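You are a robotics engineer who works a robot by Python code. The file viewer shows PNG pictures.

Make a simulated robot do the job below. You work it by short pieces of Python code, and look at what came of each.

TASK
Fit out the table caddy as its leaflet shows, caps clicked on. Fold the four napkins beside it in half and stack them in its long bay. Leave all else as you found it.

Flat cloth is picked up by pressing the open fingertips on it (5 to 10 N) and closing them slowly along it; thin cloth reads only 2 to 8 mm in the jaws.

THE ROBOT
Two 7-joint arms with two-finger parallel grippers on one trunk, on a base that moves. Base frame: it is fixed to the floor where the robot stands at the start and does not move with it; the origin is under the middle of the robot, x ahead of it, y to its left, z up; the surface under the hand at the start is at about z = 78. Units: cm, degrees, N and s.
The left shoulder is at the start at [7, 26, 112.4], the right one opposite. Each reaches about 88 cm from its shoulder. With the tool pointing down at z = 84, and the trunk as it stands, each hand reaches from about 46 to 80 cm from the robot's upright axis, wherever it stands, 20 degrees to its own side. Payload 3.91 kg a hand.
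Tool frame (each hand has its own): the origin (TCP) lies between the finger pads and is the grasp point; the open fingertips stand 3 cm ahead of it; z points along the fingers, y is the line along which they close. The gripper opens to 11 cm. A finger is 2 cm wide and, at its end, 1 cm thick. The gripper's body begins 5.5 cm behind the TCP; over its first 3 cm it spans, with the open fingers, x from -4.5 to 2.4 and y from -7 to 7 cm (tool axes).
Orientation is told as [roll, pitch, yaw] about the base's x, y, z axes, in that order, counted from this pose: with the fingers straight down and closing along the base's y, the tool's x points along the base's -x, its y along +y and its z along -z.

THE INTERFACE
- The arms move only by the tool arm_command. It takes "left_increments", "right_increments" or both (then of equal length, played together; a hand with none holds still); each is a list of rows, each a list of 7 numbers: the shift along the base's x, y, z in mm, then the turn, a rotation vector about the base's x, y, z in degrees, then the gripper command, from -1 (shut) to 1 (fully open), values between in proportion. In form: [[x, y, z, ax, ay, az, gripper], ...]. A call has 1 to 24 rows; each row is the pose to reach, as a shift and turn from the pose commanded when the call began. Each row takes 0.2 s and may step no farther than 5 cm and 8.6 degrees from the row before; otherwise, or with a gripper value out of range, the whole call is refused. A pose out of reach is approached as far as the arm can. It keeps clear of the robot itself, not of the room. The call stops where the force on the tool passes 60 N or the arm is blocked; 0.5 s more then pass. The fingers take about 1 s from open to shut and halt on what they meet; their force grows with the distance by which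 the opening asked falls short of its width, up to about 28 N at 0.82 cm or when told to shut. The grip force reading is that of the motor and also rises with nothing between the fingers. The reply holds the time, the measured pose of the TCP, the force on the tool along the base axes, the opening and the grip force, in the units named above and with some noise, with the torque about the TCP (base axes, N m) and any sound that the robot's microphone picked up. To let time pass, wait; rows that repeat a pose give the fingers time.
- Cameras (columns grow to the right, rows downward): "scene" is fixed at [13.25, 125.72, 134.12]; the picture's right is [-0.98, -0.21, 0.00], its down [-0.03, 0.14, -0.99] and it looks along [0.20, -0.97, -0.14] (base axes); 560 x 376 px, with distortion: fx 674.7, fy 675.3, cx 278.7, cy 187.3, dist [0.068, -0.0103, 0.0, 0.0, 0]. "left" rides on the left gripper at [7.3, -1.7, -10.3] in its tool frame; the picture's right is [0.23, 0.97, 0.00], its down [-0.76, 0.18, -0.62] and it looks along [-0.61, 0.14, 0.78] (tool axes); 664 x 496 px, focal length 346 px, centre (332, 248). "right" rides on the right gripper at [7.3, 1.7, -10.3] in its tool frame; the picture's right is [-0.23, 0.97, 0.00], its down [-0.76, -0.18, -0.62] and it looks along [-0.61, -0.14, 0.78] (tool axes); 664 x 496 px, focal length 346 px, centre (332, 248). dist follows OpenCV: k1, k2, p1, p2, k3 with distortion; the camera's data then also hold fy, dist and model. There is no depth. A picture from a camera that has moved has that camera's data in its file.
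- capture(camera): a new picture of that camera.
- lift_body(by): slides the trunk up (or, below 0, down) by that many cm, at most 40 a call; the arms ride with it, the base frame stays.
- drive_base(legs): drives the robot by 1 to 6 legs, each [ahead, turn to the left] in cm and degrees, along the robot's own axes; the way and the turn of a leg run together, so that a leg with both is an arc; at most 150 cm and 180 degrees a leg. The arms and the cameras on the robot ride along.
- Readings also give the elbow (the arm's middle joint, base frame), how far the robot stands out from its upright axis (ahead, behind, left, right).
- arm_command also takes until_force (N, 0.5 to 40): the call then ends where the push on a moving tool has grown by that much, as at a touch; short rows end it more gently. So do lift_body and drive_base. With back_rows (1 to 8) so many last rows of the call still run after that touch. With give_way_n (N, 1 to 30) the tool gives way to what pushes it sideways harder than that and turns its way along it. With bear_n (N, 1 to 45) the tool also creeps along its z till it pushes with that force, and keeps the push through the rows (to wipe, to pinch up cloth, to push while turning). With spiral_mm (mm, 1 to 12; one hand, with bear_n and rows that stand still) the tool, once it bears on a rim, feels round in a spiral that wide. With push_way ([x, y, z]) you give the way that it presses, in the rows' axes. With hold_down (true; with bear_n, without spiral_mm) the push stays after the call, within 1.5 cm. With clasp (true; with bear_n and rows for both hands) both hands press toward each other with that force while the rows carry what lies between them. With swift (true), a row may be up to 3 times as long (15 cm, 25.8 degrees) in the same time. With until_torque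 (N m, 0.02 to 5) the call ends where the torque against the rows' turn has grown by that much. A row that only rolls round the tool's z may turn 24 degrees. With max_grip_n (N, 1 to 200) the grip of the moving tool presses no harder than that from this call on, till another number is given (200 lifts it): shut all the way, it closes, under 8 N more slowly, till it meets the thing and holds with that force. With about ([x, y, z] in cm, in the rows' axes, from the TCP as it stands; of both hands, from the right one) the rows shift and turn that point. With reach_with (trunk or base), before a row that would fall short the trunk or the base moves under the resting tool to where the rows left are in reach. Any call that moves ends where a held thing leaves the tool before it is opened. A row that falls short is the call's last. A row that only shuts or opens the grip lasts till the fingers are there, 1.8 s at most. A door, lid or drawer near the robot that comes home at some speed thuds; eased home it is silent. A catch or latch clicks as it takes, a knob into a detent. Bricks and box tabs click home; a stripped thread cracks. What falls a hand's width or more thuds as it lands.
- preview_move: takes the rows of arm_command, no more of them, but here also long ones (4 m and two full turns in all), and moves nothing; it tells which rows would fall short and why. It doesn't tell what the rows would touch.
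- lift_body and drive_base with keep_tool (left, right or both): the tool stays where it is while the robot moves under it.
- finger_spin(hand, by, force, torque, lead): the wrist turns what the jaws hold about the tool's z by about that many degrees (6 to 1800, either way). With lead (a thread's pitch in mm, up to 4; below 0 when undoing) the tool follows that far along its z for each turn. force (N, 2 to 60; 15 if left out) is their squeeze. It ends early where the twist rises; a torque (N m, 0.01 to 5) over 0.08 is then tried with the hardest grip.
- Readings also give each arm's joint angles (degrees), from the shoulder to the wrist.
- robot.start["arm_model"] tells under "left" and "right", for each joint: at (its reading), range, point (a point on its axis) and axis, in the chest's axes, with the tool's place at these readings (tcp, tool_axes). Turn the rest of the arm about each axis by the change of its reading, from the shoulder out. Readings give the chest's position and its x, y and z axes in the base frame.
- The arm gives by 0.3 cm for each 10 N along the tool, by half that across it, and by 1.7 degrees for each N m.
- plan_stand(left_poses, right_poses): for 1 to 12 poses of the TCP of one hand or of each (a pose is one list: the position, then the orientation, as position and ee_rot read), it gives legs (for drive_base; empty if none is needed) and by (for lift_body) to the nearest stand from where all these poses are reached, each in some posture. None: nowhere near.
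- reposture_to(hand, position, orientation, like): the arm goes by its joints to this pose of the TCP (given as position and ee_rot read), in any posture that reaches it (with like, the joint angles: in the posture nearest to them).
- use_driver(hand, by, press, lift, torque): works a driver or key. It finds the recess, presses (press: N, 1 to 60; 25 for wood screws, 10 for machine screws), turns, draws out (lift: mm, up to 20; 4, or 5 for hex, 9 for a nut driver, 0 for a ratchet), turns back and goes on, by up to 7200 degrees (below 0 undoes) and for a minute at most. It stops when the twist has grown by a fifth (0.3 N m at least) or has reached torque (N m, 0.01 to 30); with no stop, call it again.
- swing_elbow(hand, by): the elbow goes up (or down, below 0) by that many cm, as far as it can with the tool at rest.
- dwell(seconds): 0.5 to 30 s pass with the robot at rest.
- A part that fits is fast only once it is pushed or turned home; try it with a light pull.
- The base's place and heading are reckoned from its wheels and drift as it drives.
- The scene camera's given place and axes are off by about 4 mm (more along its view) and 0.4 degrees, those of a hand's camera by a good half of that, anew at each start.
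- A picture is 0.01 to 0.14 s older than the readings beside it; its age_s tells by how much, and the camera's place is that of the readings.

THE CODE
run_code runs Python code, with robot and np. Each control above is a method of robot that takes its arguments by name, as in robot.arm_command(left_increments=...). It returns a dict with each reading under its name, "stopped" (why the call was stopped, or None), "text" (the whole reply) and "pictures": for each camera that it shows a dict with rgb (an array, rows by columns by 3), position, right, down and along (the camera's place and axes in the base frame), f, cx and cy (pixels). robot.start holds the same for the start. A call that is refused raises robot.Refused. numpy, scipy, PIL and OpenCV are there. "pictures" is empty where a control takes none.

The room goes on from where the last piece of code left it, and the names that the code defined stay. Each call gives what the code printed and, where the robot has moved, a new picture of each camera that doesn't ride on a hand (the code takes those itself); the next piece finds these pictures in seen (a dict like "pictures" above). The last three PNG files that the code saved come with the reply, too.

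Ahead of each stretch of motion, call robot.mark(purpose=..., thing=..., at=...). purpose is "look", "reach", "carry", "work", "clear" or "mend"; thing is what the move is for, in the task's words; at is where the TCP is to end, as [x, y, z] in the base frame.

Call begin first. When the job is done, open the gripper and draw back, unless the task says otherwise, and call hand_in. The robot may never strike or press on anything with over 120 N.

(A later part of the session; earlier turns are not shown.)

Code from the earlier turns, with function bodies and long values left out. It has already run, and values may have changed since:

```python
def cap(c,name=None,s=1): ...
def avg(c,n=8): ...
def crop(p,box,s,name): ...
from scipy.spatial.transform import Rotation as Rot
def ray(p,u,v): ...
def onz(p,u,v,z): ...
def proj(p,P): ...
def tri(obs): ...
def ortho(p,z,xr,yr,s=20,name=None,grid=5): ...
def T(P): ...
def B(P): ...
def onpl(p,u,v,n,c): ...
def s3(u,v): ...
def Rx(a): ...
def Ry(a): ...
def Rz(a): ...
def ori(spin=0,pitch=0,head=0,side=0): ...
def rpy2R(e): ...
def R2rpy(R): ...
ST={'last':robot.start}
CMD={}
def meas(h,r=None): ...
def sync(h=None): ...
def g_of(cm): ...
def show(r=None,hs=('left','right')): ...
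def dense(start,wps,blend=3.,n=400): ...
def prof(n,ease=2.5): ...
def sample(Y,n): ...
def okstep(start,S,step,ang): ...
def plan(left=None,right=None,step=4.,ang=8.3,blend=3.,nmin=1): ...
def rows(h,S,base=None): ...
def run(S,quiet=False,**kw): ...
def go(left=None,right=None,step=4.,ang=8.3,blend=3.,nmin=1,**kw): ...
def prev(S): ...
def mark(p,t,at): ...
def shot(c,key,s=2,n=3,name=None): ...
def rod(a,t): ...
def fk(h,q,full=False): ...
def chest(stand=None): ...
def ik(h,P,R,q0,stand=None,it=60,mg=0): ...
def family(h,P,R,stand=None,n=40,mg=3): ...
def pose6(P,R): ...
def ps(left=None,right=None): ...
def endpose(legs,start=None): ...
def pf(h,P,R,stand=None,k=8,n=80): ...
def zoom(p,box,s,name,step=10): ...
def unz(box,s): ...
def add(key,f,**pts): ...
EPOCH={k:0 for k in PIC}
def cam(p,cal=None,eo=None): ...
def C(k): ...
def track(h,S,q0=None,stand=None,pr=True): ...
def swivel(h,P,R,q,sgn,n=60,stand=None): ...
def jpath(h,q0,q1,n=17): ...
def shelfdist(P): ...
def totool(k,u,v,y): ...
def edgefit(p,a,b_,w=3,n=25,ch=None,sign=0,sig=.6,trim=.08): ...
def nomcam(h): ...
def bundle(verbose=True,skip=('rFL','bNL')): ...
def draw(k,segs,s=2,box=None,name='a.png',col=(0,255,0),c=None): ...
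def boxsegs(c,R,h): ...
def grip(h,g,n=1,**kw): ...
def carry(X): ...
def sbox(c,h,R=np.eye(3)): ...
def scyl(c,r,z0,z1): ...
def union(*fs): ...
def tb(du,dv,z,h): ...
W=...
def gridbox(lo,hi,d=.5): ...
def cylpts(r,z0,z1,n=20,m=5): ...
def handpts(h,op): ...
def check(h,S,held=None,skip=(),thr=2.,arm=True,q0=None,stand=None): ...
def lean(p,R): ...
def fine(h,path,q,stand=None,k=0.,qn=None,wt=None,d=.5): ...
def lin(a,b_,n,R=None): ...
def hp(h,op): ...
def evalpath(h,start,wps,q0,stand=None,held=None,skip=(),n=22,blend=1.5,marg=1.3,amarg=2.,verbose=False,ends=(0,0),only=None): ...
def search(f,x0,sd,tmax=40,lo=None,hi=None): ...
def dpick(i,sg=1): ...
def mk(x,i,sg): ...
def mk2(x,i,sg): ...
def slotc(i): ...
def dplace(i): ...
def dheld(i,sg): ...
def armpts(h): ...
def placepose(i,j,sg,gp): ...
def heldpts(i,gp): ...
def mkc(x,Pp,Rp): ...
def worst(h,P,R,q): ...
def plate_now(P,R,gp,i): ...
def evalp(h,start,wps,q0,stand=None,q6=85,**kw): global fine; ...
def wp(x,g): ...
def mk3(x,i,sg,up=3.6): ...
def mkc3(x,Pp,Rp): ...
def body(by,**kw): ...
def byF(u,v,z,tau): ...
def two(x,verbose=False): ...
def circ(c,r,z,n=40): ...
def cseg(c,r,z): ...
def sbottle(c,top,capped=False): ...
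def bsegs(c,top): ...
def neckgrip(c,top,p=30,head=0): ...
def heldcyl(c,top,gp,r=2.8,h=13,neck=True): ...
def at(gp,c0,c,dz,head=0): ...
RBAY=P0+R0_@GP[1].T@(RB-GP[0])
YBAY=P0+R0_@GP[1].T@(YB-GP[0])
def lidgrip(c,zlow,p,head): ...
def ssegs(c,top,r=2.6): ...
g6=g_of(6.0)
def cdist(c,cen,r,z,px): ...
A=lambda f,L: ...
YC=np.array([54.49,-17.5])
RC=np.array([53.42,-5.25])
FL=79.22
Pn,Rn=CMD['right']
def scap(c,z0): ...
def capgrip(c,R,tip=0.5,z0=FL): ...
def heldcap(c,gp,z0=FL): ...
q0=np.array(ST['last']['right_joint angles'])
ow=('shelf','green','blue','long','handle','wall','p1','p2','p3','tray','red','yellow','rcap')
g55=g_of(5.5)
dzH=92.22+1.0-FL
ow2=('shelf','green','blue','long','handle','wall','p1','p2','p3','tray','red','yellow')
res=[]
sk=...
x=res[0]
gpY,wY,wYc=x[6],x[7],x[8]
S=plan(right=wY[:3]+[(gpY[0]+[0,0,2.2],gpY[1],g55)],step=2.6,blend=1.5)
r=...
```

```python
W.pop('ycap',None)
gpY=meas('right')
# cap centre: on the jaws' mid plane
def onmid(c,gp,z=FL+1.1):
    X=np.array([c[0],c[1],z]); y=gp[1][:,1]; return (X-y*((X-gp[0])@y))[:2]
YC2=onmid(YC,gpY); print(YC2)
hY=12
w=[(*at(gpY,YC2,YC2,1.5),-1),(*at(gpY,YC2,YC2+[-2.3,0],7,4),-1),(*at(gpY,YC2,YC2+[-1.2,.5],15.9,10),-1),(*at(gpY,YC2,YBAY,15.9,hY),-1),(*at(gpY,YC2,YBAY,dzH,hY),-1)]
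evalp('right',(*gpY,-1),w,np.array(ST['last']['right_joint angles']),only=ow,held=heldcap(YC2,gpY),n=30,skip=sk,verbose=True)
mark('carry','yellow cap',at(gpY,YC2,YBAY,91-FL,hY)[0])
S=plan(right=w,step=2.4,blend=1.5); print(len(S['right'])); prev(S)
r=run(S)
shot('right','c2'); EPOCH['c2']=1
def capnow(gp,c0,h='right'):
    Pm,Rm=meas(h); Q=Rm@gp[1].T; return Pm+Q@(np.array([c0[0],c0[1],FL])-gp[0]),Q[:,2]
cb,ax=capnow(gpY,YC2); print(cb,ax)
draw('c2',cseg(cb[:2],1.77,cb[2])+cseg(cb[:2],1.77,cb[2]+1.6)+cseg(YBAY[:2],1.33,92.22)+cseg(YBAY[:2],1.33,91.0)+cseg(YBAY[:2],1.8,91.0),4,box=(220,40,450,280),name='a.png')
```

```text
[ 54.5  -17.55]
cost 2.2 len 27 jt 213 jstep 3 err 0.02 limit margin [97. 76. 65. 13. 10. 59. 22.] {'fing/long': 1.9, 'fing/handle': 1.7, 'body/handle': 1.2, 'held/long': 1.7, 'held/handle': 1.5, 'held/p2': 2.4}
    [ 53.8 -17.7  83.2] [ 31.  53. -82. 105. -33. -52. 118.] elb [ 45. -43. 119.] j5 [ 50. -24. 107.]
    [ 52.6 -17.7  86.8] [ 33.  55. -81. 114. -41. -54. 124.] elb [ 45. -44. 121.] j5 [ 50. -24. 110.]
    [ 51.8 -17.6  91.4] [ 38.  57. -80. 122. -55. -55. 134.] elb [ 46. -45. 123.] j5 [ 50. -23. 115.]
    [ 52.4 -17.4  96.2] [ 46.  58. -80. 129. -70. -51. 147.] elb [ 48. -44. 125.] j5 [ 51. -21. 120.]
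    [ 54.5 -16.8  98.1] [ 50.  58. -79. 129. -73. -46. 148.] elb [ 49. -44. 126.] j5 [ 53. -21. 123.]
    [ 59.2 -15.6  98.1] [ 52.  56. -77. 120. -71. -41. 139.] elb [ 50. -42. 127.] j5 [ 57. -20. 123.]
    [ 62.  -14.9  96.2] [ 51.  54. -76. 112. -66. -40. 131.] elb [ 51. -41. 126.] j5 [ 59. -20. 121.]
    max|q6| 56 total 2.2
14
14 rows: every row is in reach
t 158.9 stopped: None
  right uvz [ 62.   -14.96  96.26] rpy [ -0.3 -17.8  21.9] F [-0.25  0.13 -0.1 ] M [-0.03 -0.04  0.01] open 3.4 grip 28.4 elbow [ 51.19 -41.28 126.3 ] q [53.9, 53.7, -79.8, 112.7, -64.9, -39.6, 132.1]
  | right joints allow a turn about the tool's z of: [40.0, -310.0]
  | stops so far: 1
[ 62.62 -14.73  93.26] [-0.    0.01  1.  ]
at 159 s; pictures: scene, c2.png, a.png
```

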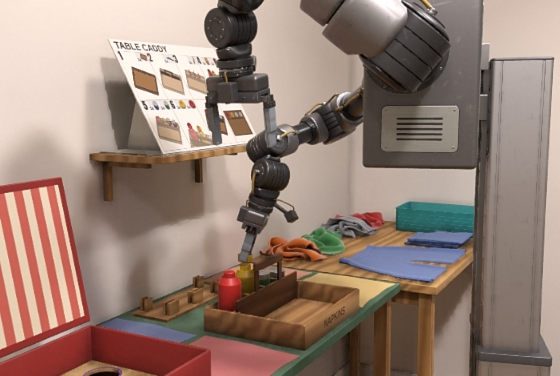

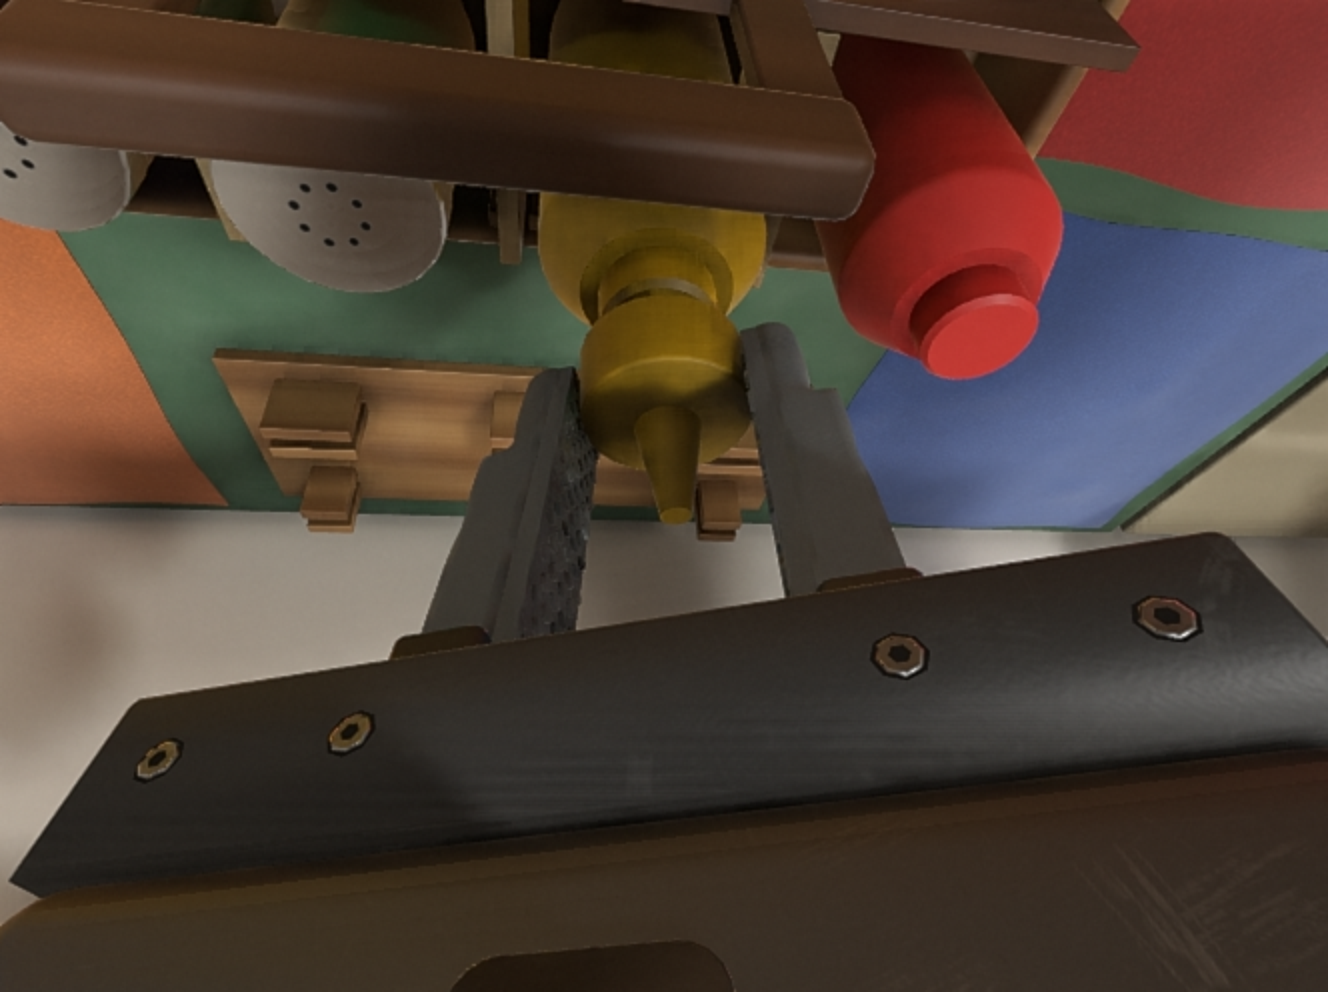

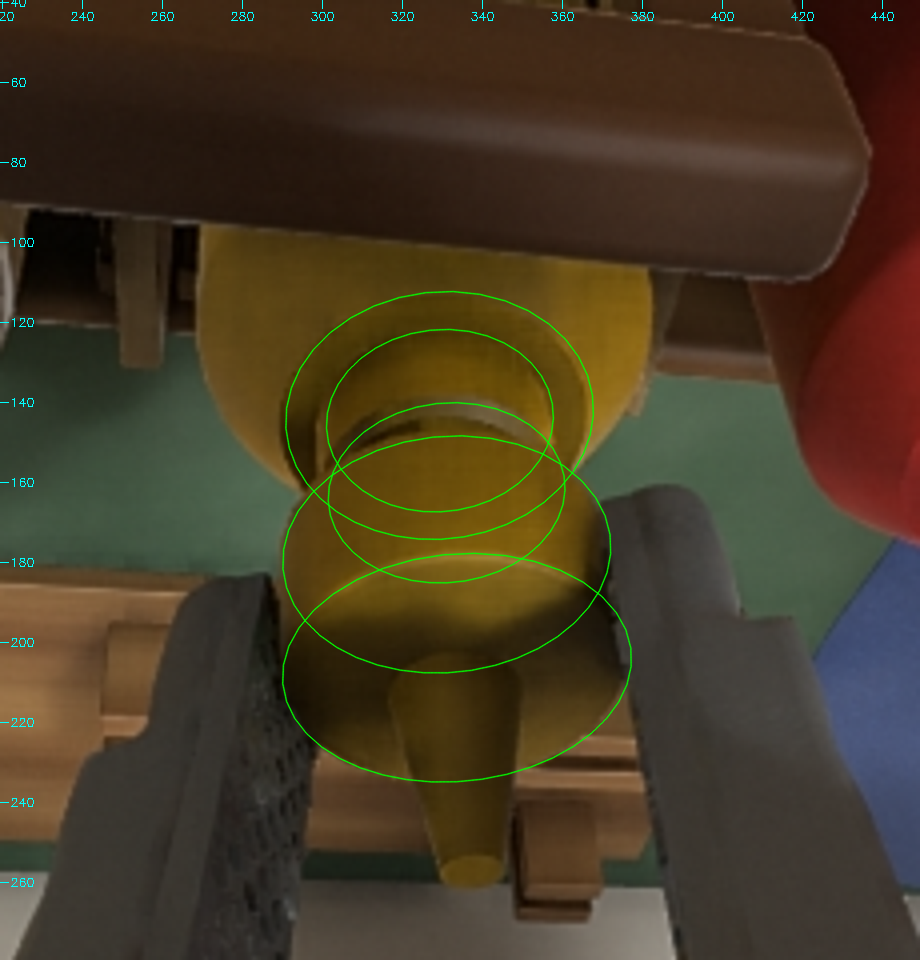

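```python
P0,R0=CMD['right']; Pm,Rm=meas('right')
mark('work','yellow cap',[P0[0],P0[1],94.0])
S={'right':[(np.array([P0[0]+dx,P0[1]+dx*.4,z]),R0,-1) for z,dx in ((95.7,0),(95.3,0),(95.0,0),(94.7,0),(94.4,0),(94.15,0),(93.9,.02),(93.65,.04),(93.4,.06),(93.15,.08),(92.9,.1),(92.7,.12))]}
r=run(S,until_force=30)
print([l for l in r['text'].split('\n') if 'sound' in l.lower() or 'click' in l.lower()])
shot('right','c3'); EPOCH['c3']=1
cb,ax=capnow(gpY,YC2); print(cb,ax)
draw('c3',cseg(cb[:2],1.77,cb[2])+cseg(cb[:2],1.77,cb[2]+1.6)+cseg(YBAY[:2],1.8,91.0),4,box=(220,60,450,300),name='a.png')
```

```text
t 161.6 stopped: None
  right uvz [ 61.99 -14.86  93.9 ] rpy [ -0.4 -18.6  22.3] F [-2.18 -5.08 28.2 ] M [-0.02 -0.1   0.05] open 3.48 grip 27.7 elbow [ 50.46 -41.3  124.9 ] q [50.4, 53.1, -79.9, 109.0, -58.5, -41.0, 125.3]
  | right joints allow a turn about the tool's z of: [50.0, -310.0]
  | heard: snap
  | stops so far: 1
[]
[ 62.65 -14.62  90.91] [-0.01  0.    1.  ]
at 162 s; pictures: scene, c3.png, a.png
```

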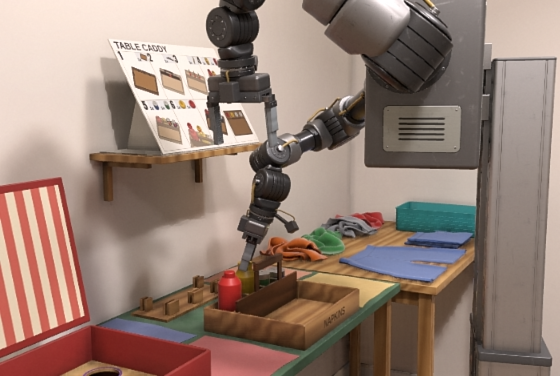

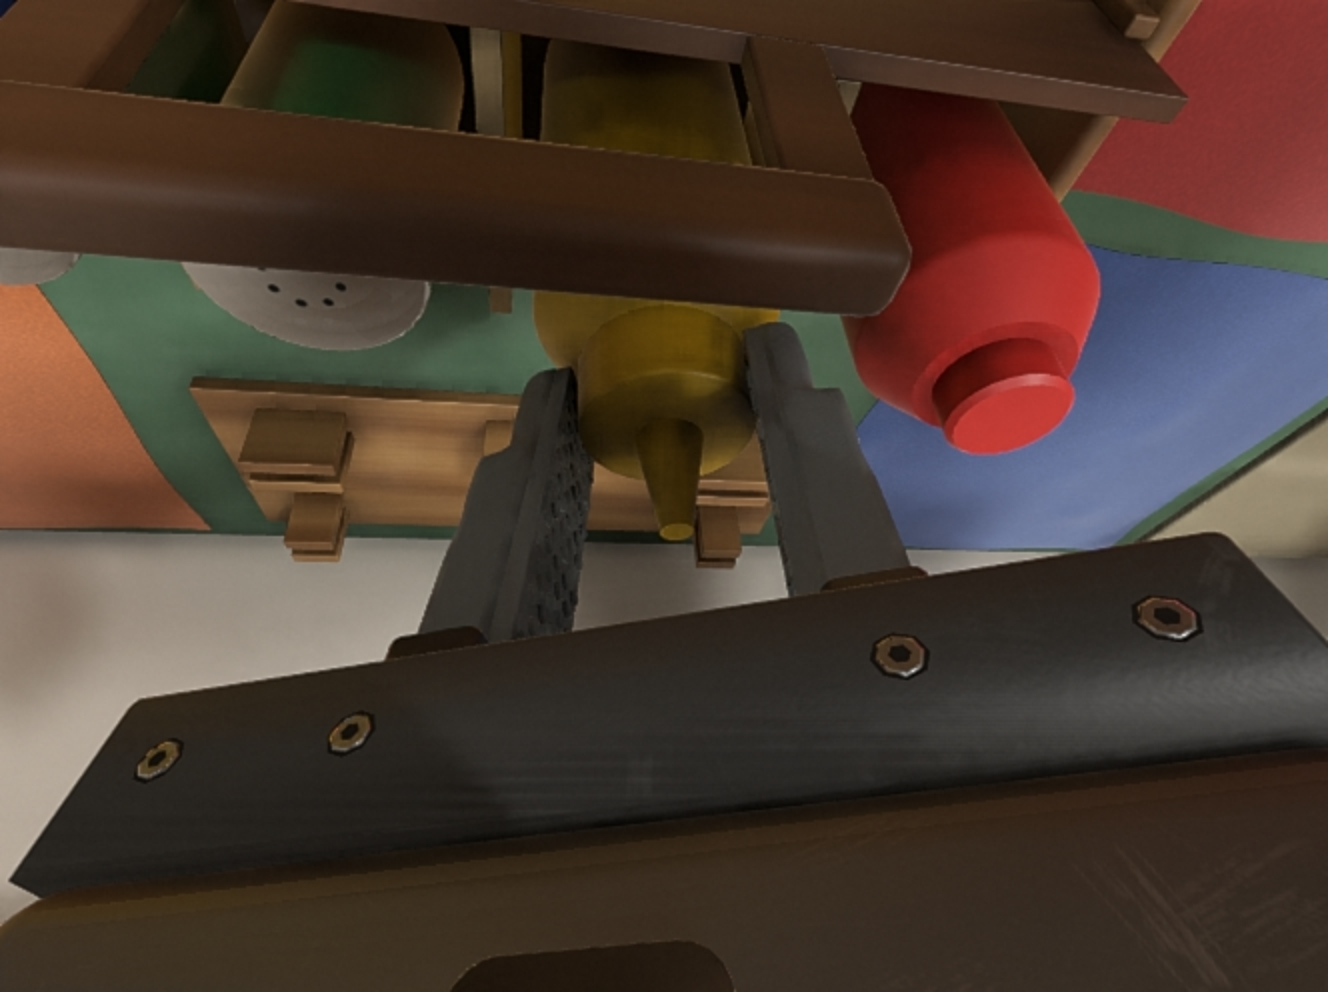

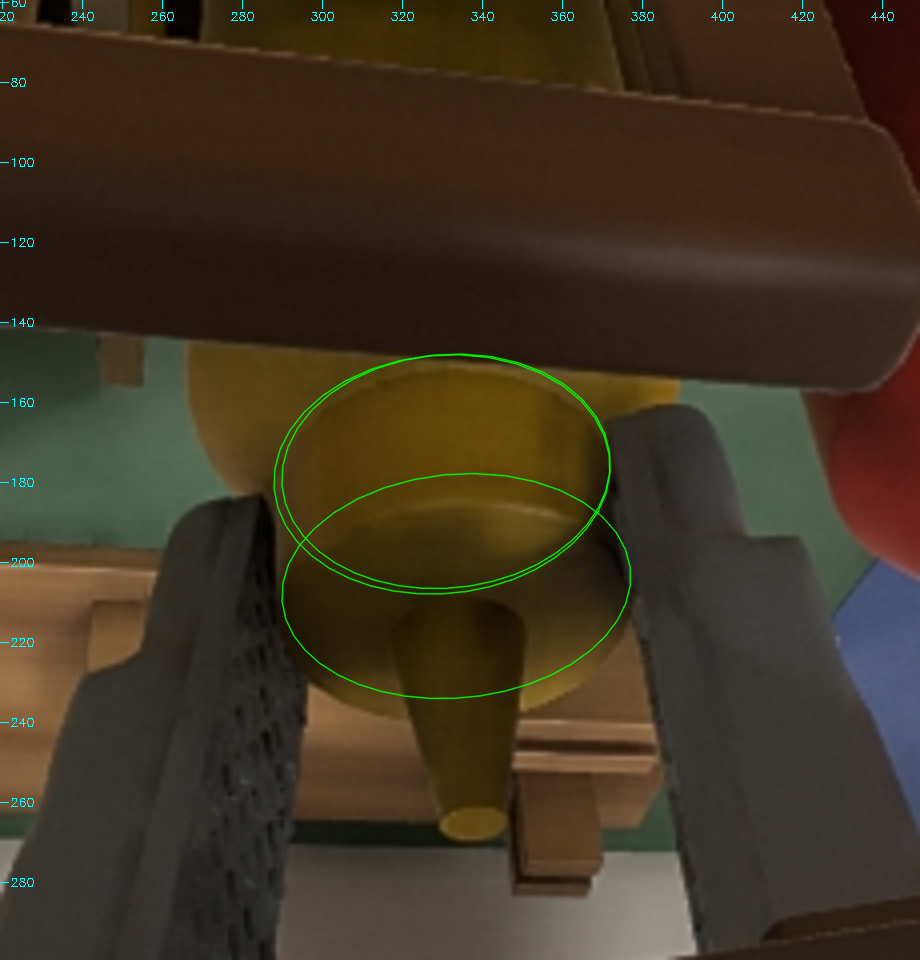

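```python
Pc=np.array([62.0,-14.91,94.0])
r=run({'right':[(Pc+[0,0,-.5],R0,-1),(Pc+[0,0,.1],R0,-1),(Pc+[0,0,.6],R0,-1)]})
shot('right','c4'); EPOCH['c4']=1
cb,ax=capnow(gpY,YC2); print(cb,ax)
draw('c4',cseg(cb[:2],1.77,cb[2])+cseg(cb[:2],1.77,cb[2]+1.6)+cseg(YBAY[:2],2.75,89.3),4,box=(220,60,450,300),name='a.png')
```

```text
t 162.6 stopped: None
  right uvz [ 61.94 -14.9   94.56] rpy [ -0.2 -17.7  22.3] F [-0.32  0.01 -2.7 ] M [-0.04 -0.01  0.02] open 3.48 grip 27.5 elbow [ 50.75 -41.21 125.3 ] q [51.4, 53.3, -79.4, 110.4, -61.6, -40.3, 128.0]
  | right joints allow a turn about the tool's z of: [40.0, -310.0]
  | stops so far: 1
[ 62.55 -14.66  91.56] [0. 0. 1.]
at 163 s; pictures: scene, c4.png, a.png
```

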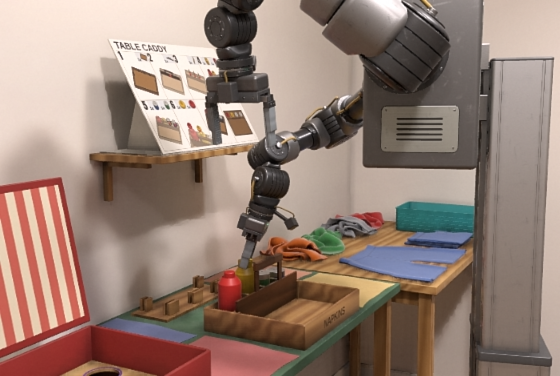

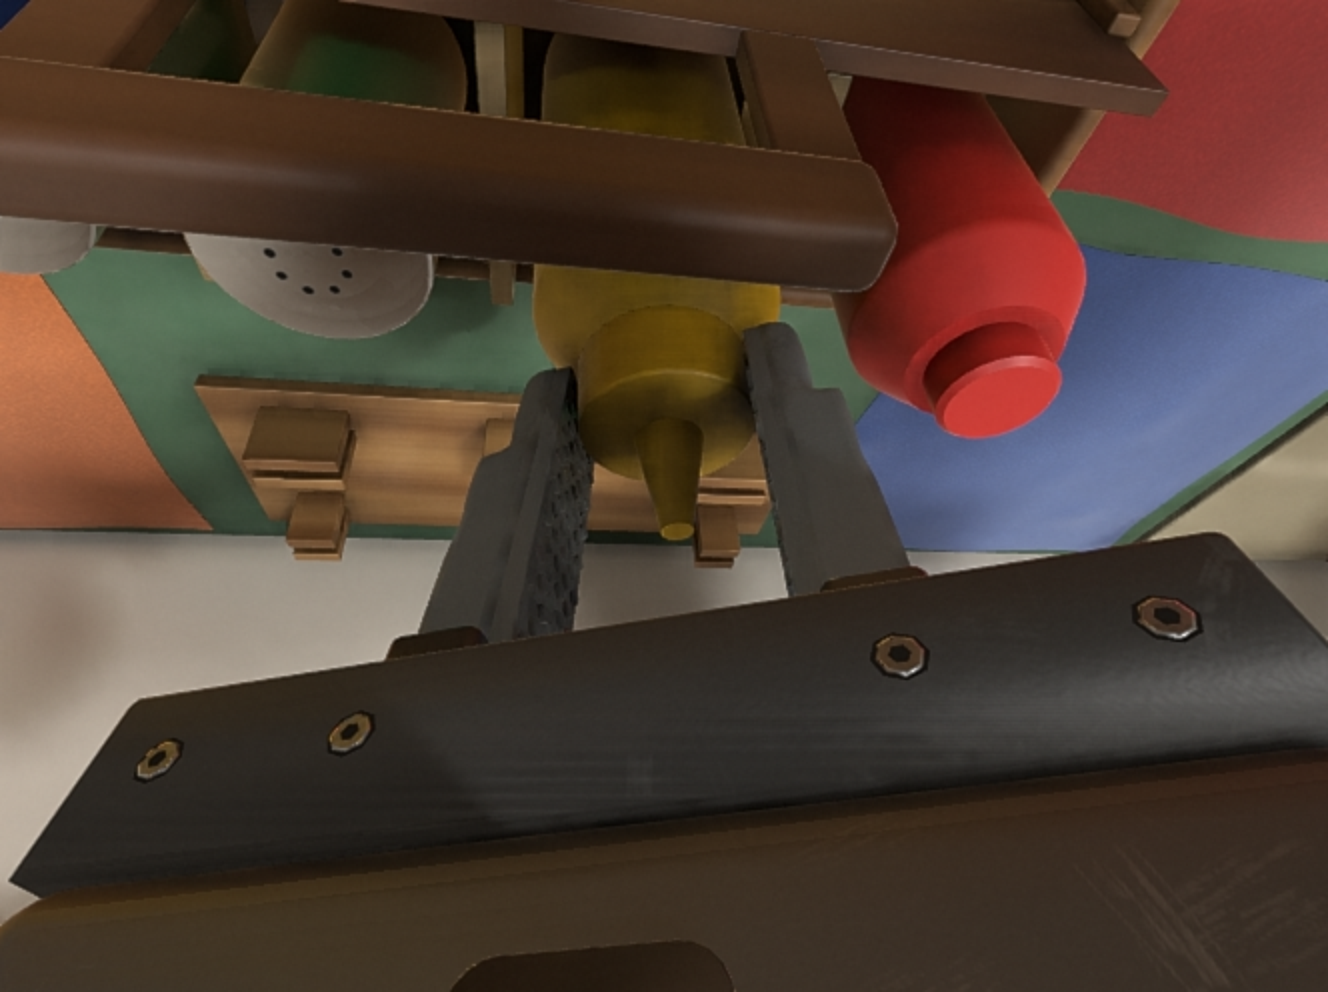

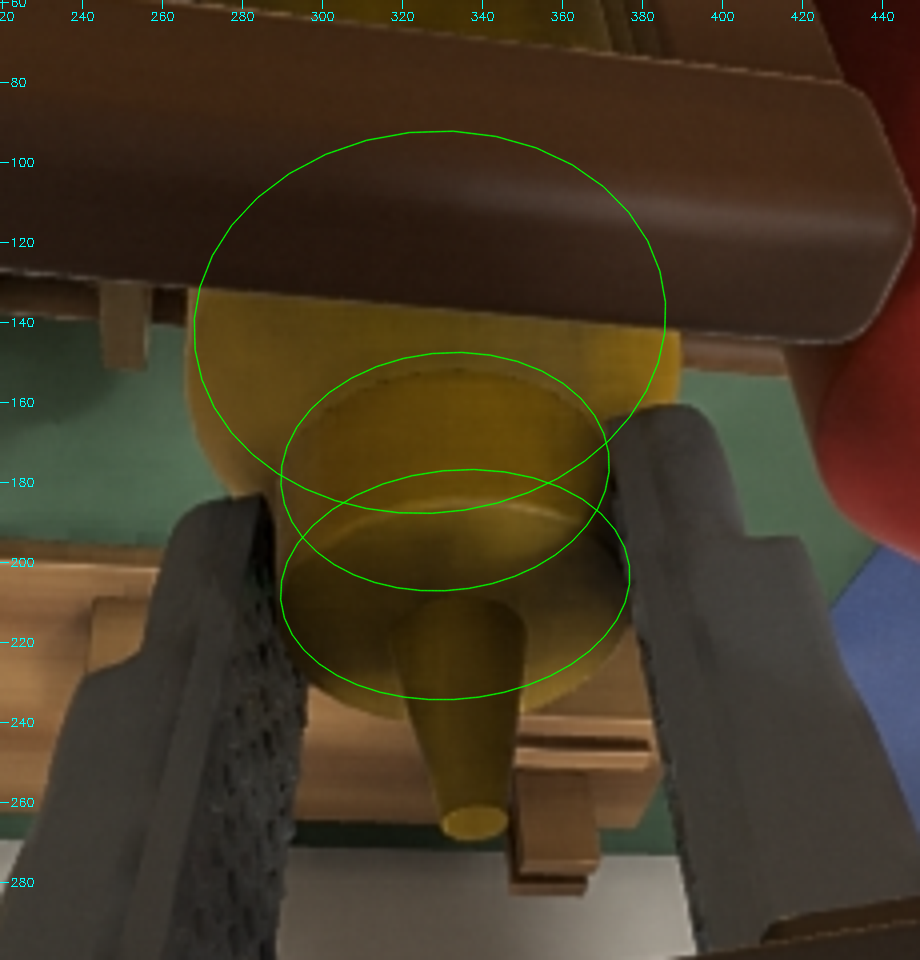

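```python
W['yellow']=sbottle([62.6,-14.68],92.42,True)
PYr=(np.array([61.98,-14.9,93.9]),R0)
qn=np.array(ST['last']['right_joint angles']); g50=g_of(5.0)
res=[]
sk=(('fing','tray'),('fing','yellow'),('held','tray'),('held','red'))
for sp,side in ((90,10),(90,16),(90,22),(84,16)):
    R=Rx(side)@ori(sp,0,0)
    gp=capgrip(RC+[-.25,0],R,tip=.55)
    for m in ((56,-12.5,99.5),(55,-11,99),(54,-12,99.5)):
      for f in (.5,.7):
        Rmid=Rot.from_rotvec(Rot.from_matrix(R@R0.T).as_rotvec()*f).as_matrix()@R0
        w=[(PYr[0]+[-.5,-.2,4.0],R0,g50),(np.array(m,float),Rmid,g50),(gp[0]+[-1.3,-1,10],R,g50),(gp[0]+[-.3,0,3.5],R,g50),(gp[0],R,g50)]
        c,q=evalp('right',(*PYr,g50),w,qn,only=ow2,ends=(2,0),n=30,skip=sk)
        res.append((round(c,1),sp,side,m,f,gp,w,q))
res.sort(key=lambda x:x[0])
for x in res[:8]: print(x[:5])
x=res[0]
evalp('right',(*PYr,g50),x[6],qn,only=ow2,ends=(2,0),n=30,verbose=True)
gpR=x[5]
for h2 in (0,-15,-30):
    w=[(*at(gpR,RC,RC,1.5),-1),(*at(gpR,RC,RC+[-.5,-.5],8,0),-1),(*at(gpR,RC,RC+[.5,-.8],14.9,h2/2),-1),(*at(gpR,RC,RBAY,14.9,h2),-1),(*at(gpR,RC,RBAY,dzH,h2),-1),(*at(gpR,RC,RBAY,91-FL,h2),-1)]
    evalp('right',(*gpR,-1),w,x[7],only=ow2,held=heldcap(RC+[-.25,0],gpR),n=30,skip=sk,verbose=True)
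```

```text
(np.float64(14.6), 90, 10, (54, -12, 99.5), 0.5)
(np.float64(14.6), 90, 10, (54, -12, 99.5), 0.7)
(np.float64(14.8), 90, 10, (55, -11, 99), 0.7)
(np.float64(15.8), 90, 16, (55, -11, 99), 0.7)
(np.float64(15.8), 90, 16, (54, -12, 99.5), 0.5)
(np.float64(15.8), 90, 16, (54, -12, 99.5), 0.7)
(np.float64(16.1), 90, 10, (56, -12.5, 99.5), 0.7)
(np.float64(16.1), 90, 10, (55, -11, 99), 0.5)
cost 26.1 len 31 jt 222 jstep 4 err 0.01 limit margin [110.  60.  60.  17.  10.  75.  38.] {'fing/tray': 0.3, 'fing/long': 0.5, 'fing/handle': 1.4, 'fing/red': 2.3, 'fing/yellow': 0.9, 'body/long': 1.6, 'body/handle': 2.1, 'body/red': 0.5, 'wrist/handle': 3.6}
    [ 61.8 -15.   95.7] [ 52.  54. -79. 112. -63. -40. 130.] elb [ 51. -42. 126.] j5 [ 59. -20. 120.]
    [ 59.5 -14.3  98.3] [ 55.  55. -79. 119. -69. -38. 130.] elb [ 51. -42. 127.] j5 [ 58. -20. 123.]
    [ 56.  -12.8  99.1] [ 56.  54. -81. 125. -72. -36. 121.] elb [ 52. -41. 127.] j5 [ 56. -18. 124.]
    [ 53.6 -10.9  98. ] [ 56.  51. -82. 125. -72. -34. 108.] elb [ 52. -40. 126.] j5 [ 55. -16. 123.]
    [52.7 -8.8 95.3] [ 54.  47. -83. 119. -70. -33.  93.] elb [ 53. -37. 124.] j5 [ 55. -14. 120.]
    [52.1 -6.4 91.1] [ 51.  41. -85. 110. -67. -32.  75.] elb [ 53. -34. 122.] j5 [ 56. -12. 116.]
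    [53.2 -5.6 82.3] [ 44.  37. -87.  93. -52. -31.  58.] elb [ 51. -32. 118.] j5 [ 57. -12. 107.]
    max|q6| 40 total 26.1
cost 21.0 len 25 jt 166 jstep 2 err 0.02 limit margin [109.  60.  60.  28.   9.  83.  89.] {'fing/long': 1.3, 'fing/red': 0.2, 'body/long': 1.6, 'body/handle': 2.1, 'body/red': 0.5, 'wrist/handle': 4.3, 'j5/shelf': 1.7, 'fore/shelf': 4.9}
    [53.2 -5.6 83.2] [ 45.  37. -87.  94. -54. -32.  59.] elb [ 51. -33. 118.] j5 [ 57. -12. 108.]
    [52.9 -5.8 86.9] [ 48.  39. -86. 102. -60. -32.  66.] elb [ 52. -33. 120.] j5 [ 57. -12. 112.]
    [52.8 -6.1 91.5] [ 52.  41. -85. 109. -68. -31.  75.] elb [ 53. -34. 122.] j5 [ 57. -12. 117.]
    [53.5 -6.3 96. ] [ 57.  42. -83. 115. -74. -28.  83.] elb [ 54. -34. 124.] j5 [ 57. -11. 121.]
    [56.1 -6.7 97.2] [ 59.  43. -82. 113. -75. -24.  80.] elb [ 55. -35. 126.] j5 [ 59. -12. 123.]
    [60.6 -7.2 97.2] [ 61.  43. -81. 103. -73. -20.  71.] elb [ 55. -34. 127.] j5 [ 63. -13. 123.]
    [62.1 -7.3 94.1] [ 59.  41. -82.  96. -69. -20.  64.] elb [ 55. -34. 125.] j5 [ 64. -13. 120.]
    max|q6| 32 total 21.0
cost 20.3 len 25 jt 164 jstep 3 err 0.02 limit margin [110.  60.  60.  27.   8.  83.  80.] {'fing/long': 1.3, 'fing/red': 0.2, 'body/long': 1.6, 'body/handle': 2.1, 'body/red': 0.5, 'wrist/handle': 4.3, 'j5/shelf': 2.5}
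    [53.2 -5.6 83.2] [ 45.  37. -87.  94. -54. -32.  59.] elb [ 51. -33. 118.] j5 [ 57. -12. 108.]
    [52.9 -5.8 86.9] [ 48.  39. -86. 102. -60. -32.  66.] elb [ 52. -33. 120.] j5 [ 57. -12. 112.]
    [52.8 -6.1 91.4] [ 52.  41. -85. 110. -68. -32.  76.] elb [ 53. -34. 122.] j5 [ 57. -12. 116.]
    [53.5 -6.3 96. ] [ 57.  42. -83. 116. -75. -29.  89.] elb [ 54. -34. 124.] j5 [ 57. -11. 121.]
    [56.  -6.6 97.2] [ 59.  43. -82. 114. -75. -27.  91.] elb [ 55. -35. 125.] j5 [ 59. -12. 123.]
    [60.6 -7.1 97.2] [ 60.  43. -80. 105. -74. -23.  86.] elb [ 55. -35. 126.] j5 [ 62. -12. 123.]
    [62.  -7.3 94.1] [ 58.  42. -81.  98. -69. -24.  80.] elb [ 55. -34. 125.] j5 [ 64. -13. 120.]
    max|q6| 32 total 20.3
cost 20.5 len 25 jt 164 jstep 3 err 0.02 limit margin [110.  60.  60.  27.   7.  83.  71.] {'fing/long': 1.3, 'fing/red': 0.2, 'body/long': 1.6, 'body/handle': 2.1, 'body/red': 0.5, 'wrist/handle': 4.4, 'j5/shelf': 3.2}
    [53.2 -5.6 83.3] [ 45.  37. -87.  95. -54. -32.  59.] elb [ 51. -33. 118.] j5 [ 57. -12. 108.]
    [52.9 -5.8 87.1] [ 48.  39. -86. 102. -61. -32.  67.] elb [ 52. -34. 120.] j5 [ 57. -12. 112.]
    [52.8 -6.1 91.6] [ 52.  41. -84. 110. -68. -32.  78.] elb [ 53. -34. 122.] j5 [ 57. -12. 117.]
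    [53.4 -6.3 95.6] [ 56.  42. -83. 116. -75. -31.  95.] elb [ 54. -34. 124.] j5 [ 56. -11. 121.]
    [55.5 -6.5 97.2] [ 58.  42. -82. 115. -77. -29. 101.] elb [ 55. -34. 125.] j5 [ 58. -11. 123.]
    [60.3 -7.  97.2] [ 60.  42. -80. 107. -75. -27. 101.] elb [ 55. -34. 126.] j5 [ 62. -12. 123.]
    [61.9 -7.2 94.1] [ 57.  41. -80. 100. -70. -28.  96.] elb [ 55. -34. 124.] j5 [ 63. -13. 120.]
    max|q6| 32 total 20.5
at 163 s; pictures: none, as the robot has not moved
```

```python
wR=x[6]
mark('clear','yellow cap',PYr[0]+[-.5,-.2,4])
r=run({'right':[(PYr[0]+[0,0,.25],R0,-1),(PYr[0],R0,-1),(PYr[0],R0,-1)]})
r=grip('right',g50,1,quiet=True); print(r['right_opening'], r['right_wrist_force'])
mark('reach','red cap',gpR[0])
S=plan(right=wR[:3]+[(gpR[0]+[-.45,0,4.6],gpR[1],g50)],step=2.6,blend=1.5); print(len(S['right'])); prev(S)
r=run(S)
shot('right','c5'); EPOCH['c5']=1
draw('c5',cseg(RC,1.77,FL)+cseg(RC,1.77,FL+1.6)+cseg(RC,.3,FL+4)+cseg(RBAY[:2],2.75,89.3)+cseg(RBAY[:2],2.75,86),2,name='a.png')
```

```text
t 163.3 stopped: None
  right uvz [ 61.95 -14.84  93.94] rpy [ -0.3 -17.7  22.3] F [-0.7  -0.43 -0.9 ] M [-0.02  0.02  0.02] open 3.48 grip 28.4 elbow [ 50.62 -41.15 124.9 ] q [50.7, 53.0, -79.5, 109.5, -60.3, -40.6, 126.8]
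  | right joints allow a turn about the tool's z of: [50.0, -310.0]
  | stops so far: 1
4.96 [-0.2, -0.2, 0.3]
15
15 rows: every row is in reach
t 167.3 stopped: None
  right uvz [52.7  -5.55 86.87] rpy [  0.1 -10.   90.2] F [-0.22  0.04  0.  ] M [-0.02 -0.03  0.  ] open 4.96 grip 0.1 elbow [ 52.28 -33.08 120.  ] q [49.1, 38.6, -88.3, 101.7, -59.1, -32.0, 67.2]
  | right joints allow a turn about the tool's z of: [110.0, -260.0]
  | stops so far: 1
at 167 s; pictures: scene, c5.png, a.png
```

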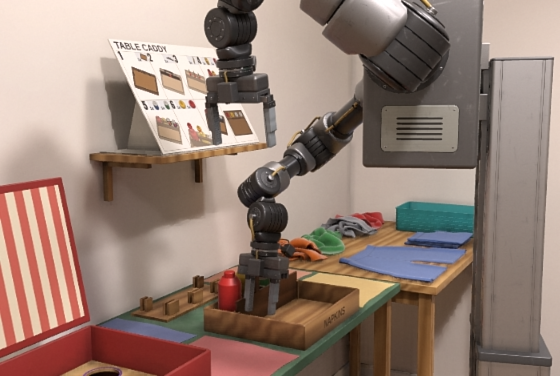

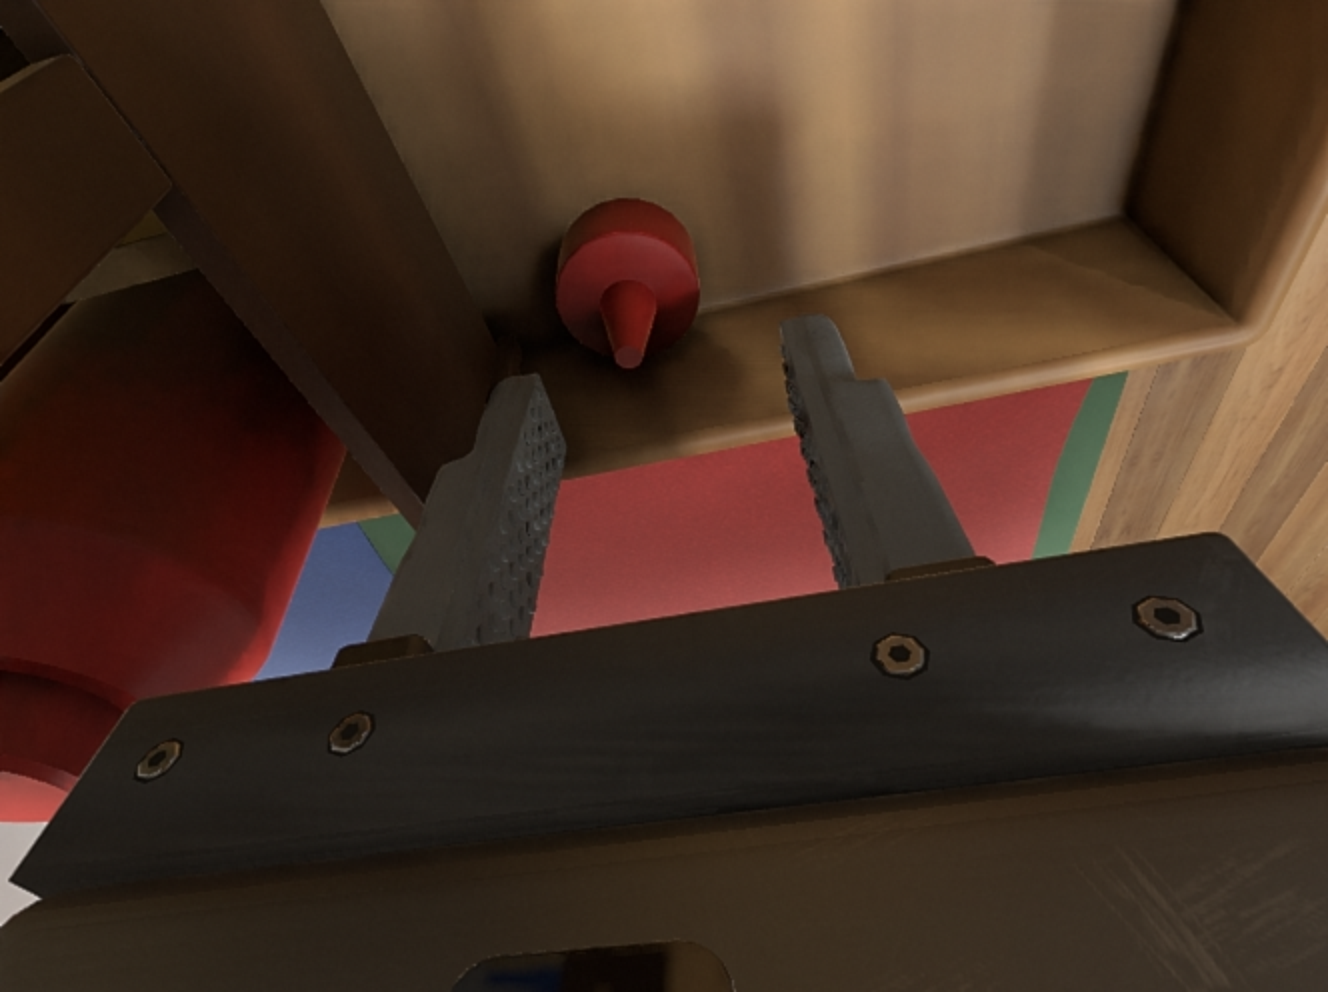

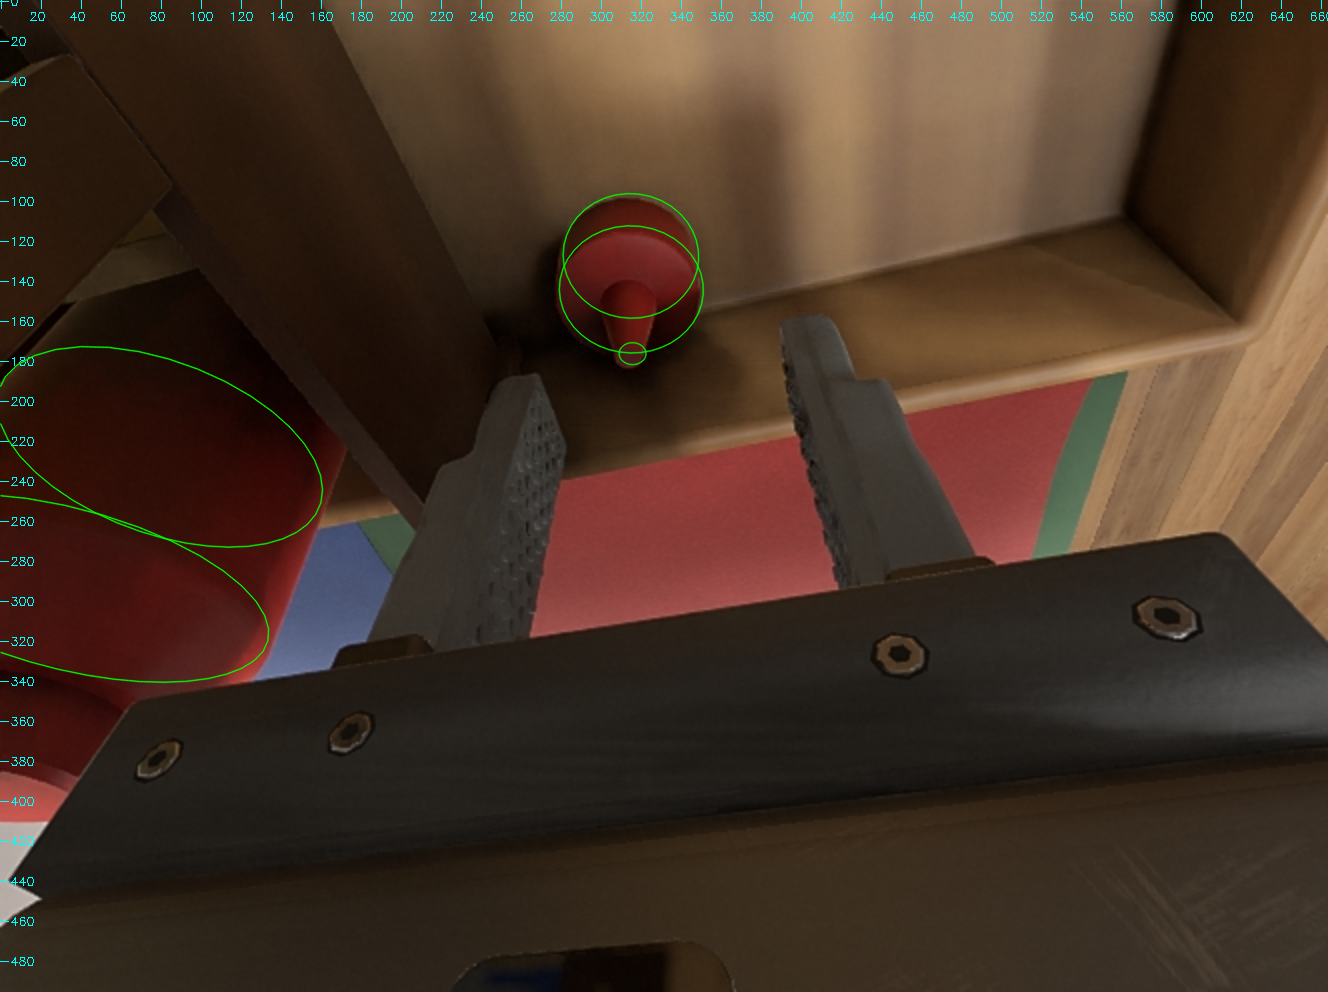

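```python
RC=np.array([53.52,-5.13])
gpR=capgrip(RC+[-.27,0],gpR[1],tip=.5); print(gpR[0])
r=go(right=[(gpR[0]+[0,0,2.0],gpR[1],g50),(gpR[0],gpR[1],g50)],step=1.2,blend=.8,until_force=4)
if not r['stopped']:
    r=grip('right',-1,1)
shot('right','c6'); EPOCH['c6']=1
gpR=meas('right'); RC2=onmid(RC,gpR); print(RC2)
draw('c6',cseg(RC2,1.77,FL)+cseg(RC2,1.77,FL+1.6)+cseg(RC2,.3,FL+4),4,box=(220,90,450,300),name='a.png')
```

```text
[53.25 -5.47 82.28]
t 169.7 stopped: None
  right uvz [53.18 -5.49 82.3 ] rpy [  0.1 -10.   90.1] F [-0.25  0.13  0.4 ] M [-0.04 -0.04  0.02] open 4.96 grip 0.1 elbow [ 51.13 -32.08 117.8 ] q [45.4, 36.3, -89.1, 92.6, -51.7, -30.9, 58.3]
  | right joints allow a turn about the tool's z of: [140.0, -250.0]
  | stops so far: 1
t 170.2 stopped: None
  right uvz [53.22 -5.49 82.3 ] rpy [  0.  -10.   90.1] F [-0.41  0.29  0.5 ] M [-0.04 -0.03  0.02] open 3.22 grip 27.5 elbow [ 51.13 -32.08 117.8 ] q [45.4, 36.3, -89.1, 92.5, -51.6, -30.8, 58.3]
  | right joints allow a turn about the tool's z of: [140.0, -250.0]
  | stops so far: 1
[53.22 -5.13]
at 170 s; pictures: scene, c6.png, a.png
```

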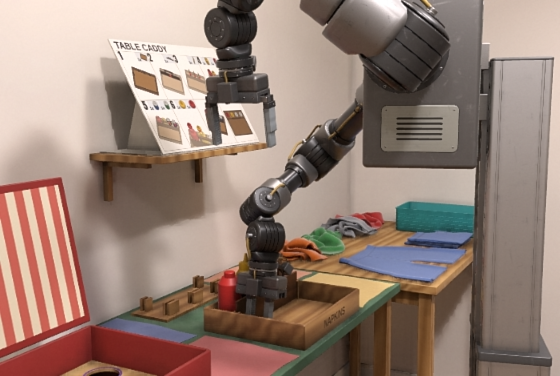

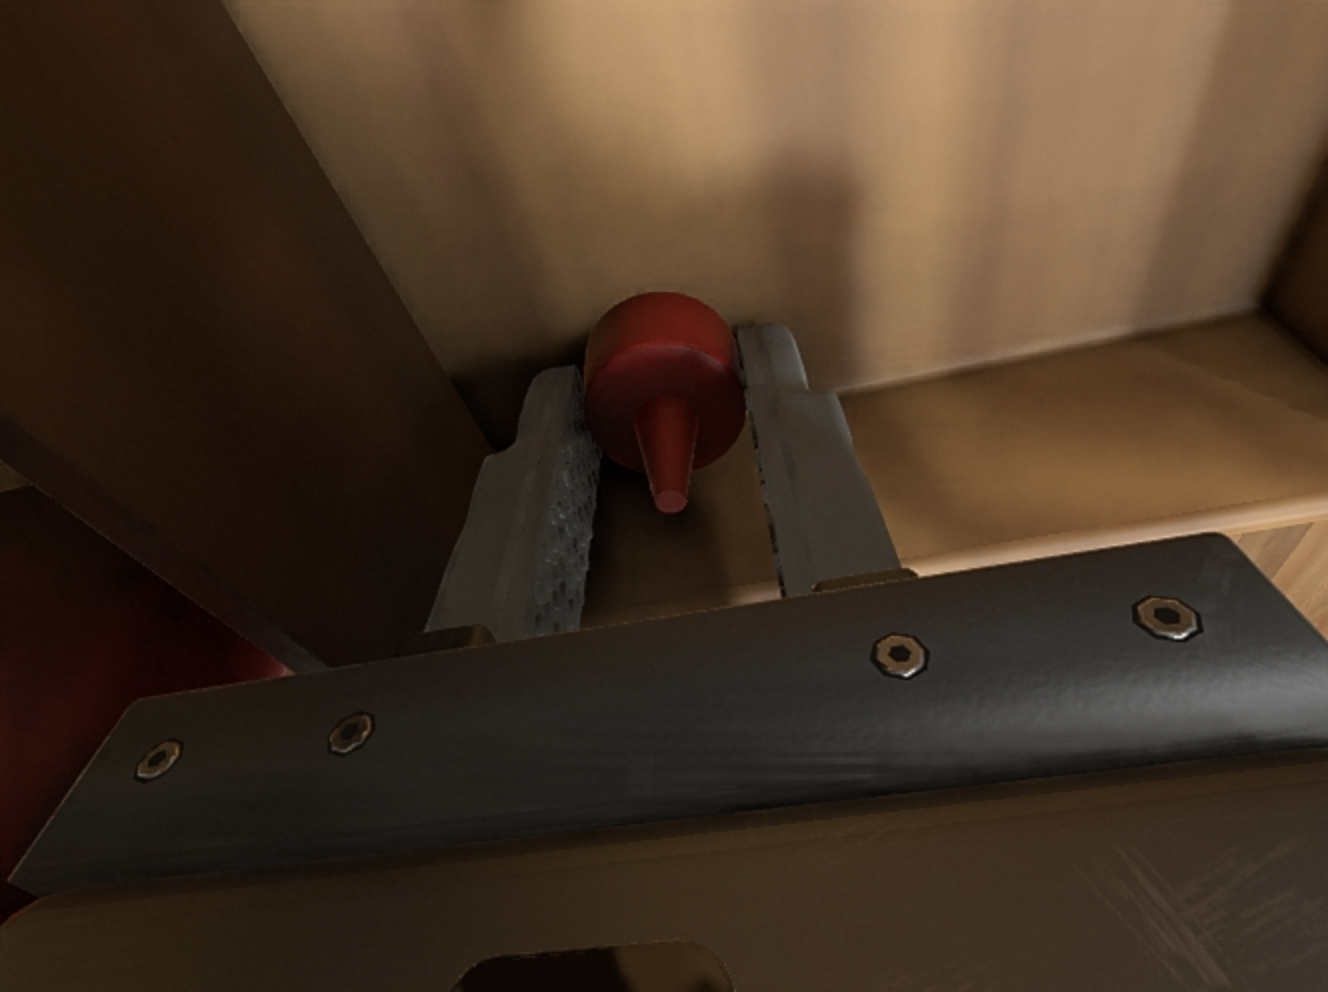

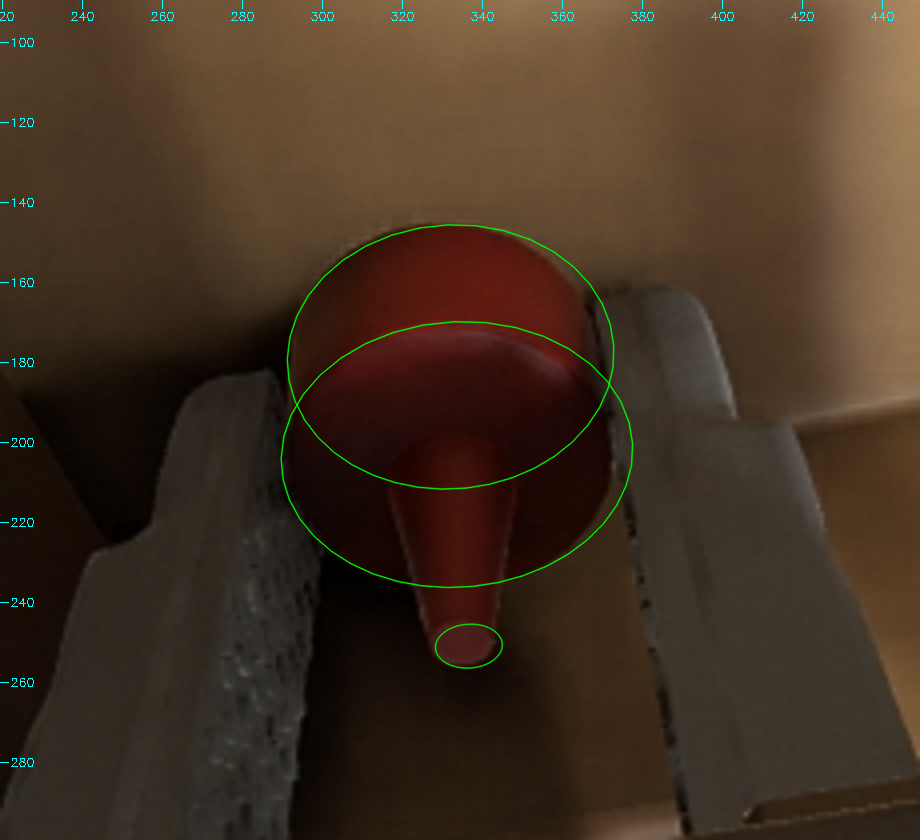

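```python
W.pop('rcap',None)
hR=-20
w=[(*at(gpR,RC2,RC2+[-.1,-.25],1.5),-1),(*at(gpR,RC2,RC2+[-.5,-.7],8,-2),-1),(*at(gpR,RC2,RC2+[.5,-1],15.0,hR/2),-1),(*at(gpR,RC2,RBAY,15.0,hR),-1),(*at(gpR,RC2,RBAY,dzH,hR),-1)]
evalp('right',(*gpR,-1),w,np.array(ST['last']['right_joint angles']),only=ow2,held=heldcap(RC2,gpR),n=30,skip=sk,verbose=True)
mark('carry','red cap',at(gpR,RC2,RBAY,91-FL,hR)[0])
S=plan(right=w,step=2.4,blend=1.5); print(len(S['right'])); prev(S)
r=run(S)
shot('right','c7'); EPOCH['c7']=1
cb,ax=capnow(gpR,RC2); print(cb,ax)
draw('c7',cseg(cb[:2],1.77,cb[2])+cseg(cb[:2],1.77,cb[2]+1.6)+cseg(RBAY[:2],1.33,92.25)+cseg(RBAY[:2],1.33,91.0)+cseg(RBAY[:2],1.8,91.0),4,box=(220,40,450,280),name='a.png')
```

```text
cost 8.8 len 24 jt 152 jstep 2 err 0.02 limit margin [109.  60.  58.  27.   9.  83.  77.] {'fing/long': 1.2, 'fing/red': 1.5, 'body/long': 1.6, 'body/handle': 2.0, 'body/red': 0.5, 'wrist/handle': 4.2, 'j5/shelf': 2.8}
    [53.2 -5.6 83.2] [ 46.  37. -89.  94. -53. -31.  60.] elb [ 51. -32. 118.] j5 [ 57. -12. 108.]
    [52.9 -5.9 86.5] [ 48.  39. -88. 101. -58. -32.  67.] elb [ 52. -33. 120.] j5 [ 57. -12. 111.]
    [52.8 -6.2 90.8] [ 52.  41. -86. 109. -66. -32.  77.] elb [ 53. -34. 122.] j5 [ 57. -12. 116.]
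    [53.3 -6.4 95. ] [ 56.  42. -85. 115. -72. -30.  89.] elb [ 54. -34. 124.] j5 [ 57. -11. 120.]
    [54.8 -6.6 97.3] [ 59.  43. -84. 116. -75. -28.  95.] elb [ 55. -35. 126.] j5 [ 58. -11. 123.]
    [59.  -7.  97.3] [ 61.  43. -82. 109. -74. -25.  92.] elb [ 55. -35. 126.] j5 [ 61. -12. 123.]
    [62.2 -7.3 96.3] [ 61.  42. -82. 101. -71. -23.  89.] elb [ 55. -34. 126.] j5 [ 64. -13. 122.]
    max|q6| 32 total 8.8
13
13 rows: every row is in reach
t 173.3 stopped: None
  right uvz [62.21 -7.3  96.29] rpy [ -0.  -10.1  70.4] F [-0.03  0.1   0.  ] M [-0.01 -0.    0.02] open 3.4 grip 27.6 elbow [ 56.16 -34.07 127.9 ] q [65.3, 42.5, -89.4, 101.9, -66.6, -21.3, 90.1]
  | right joints allow a turn about the tool's z of: [80.0, -270.0]
  | stops so far: 1
[62.33 -6.96 93.21] [-0. -0.  1.]
at 173 s; pictures: scene, c7.png, a.png
```

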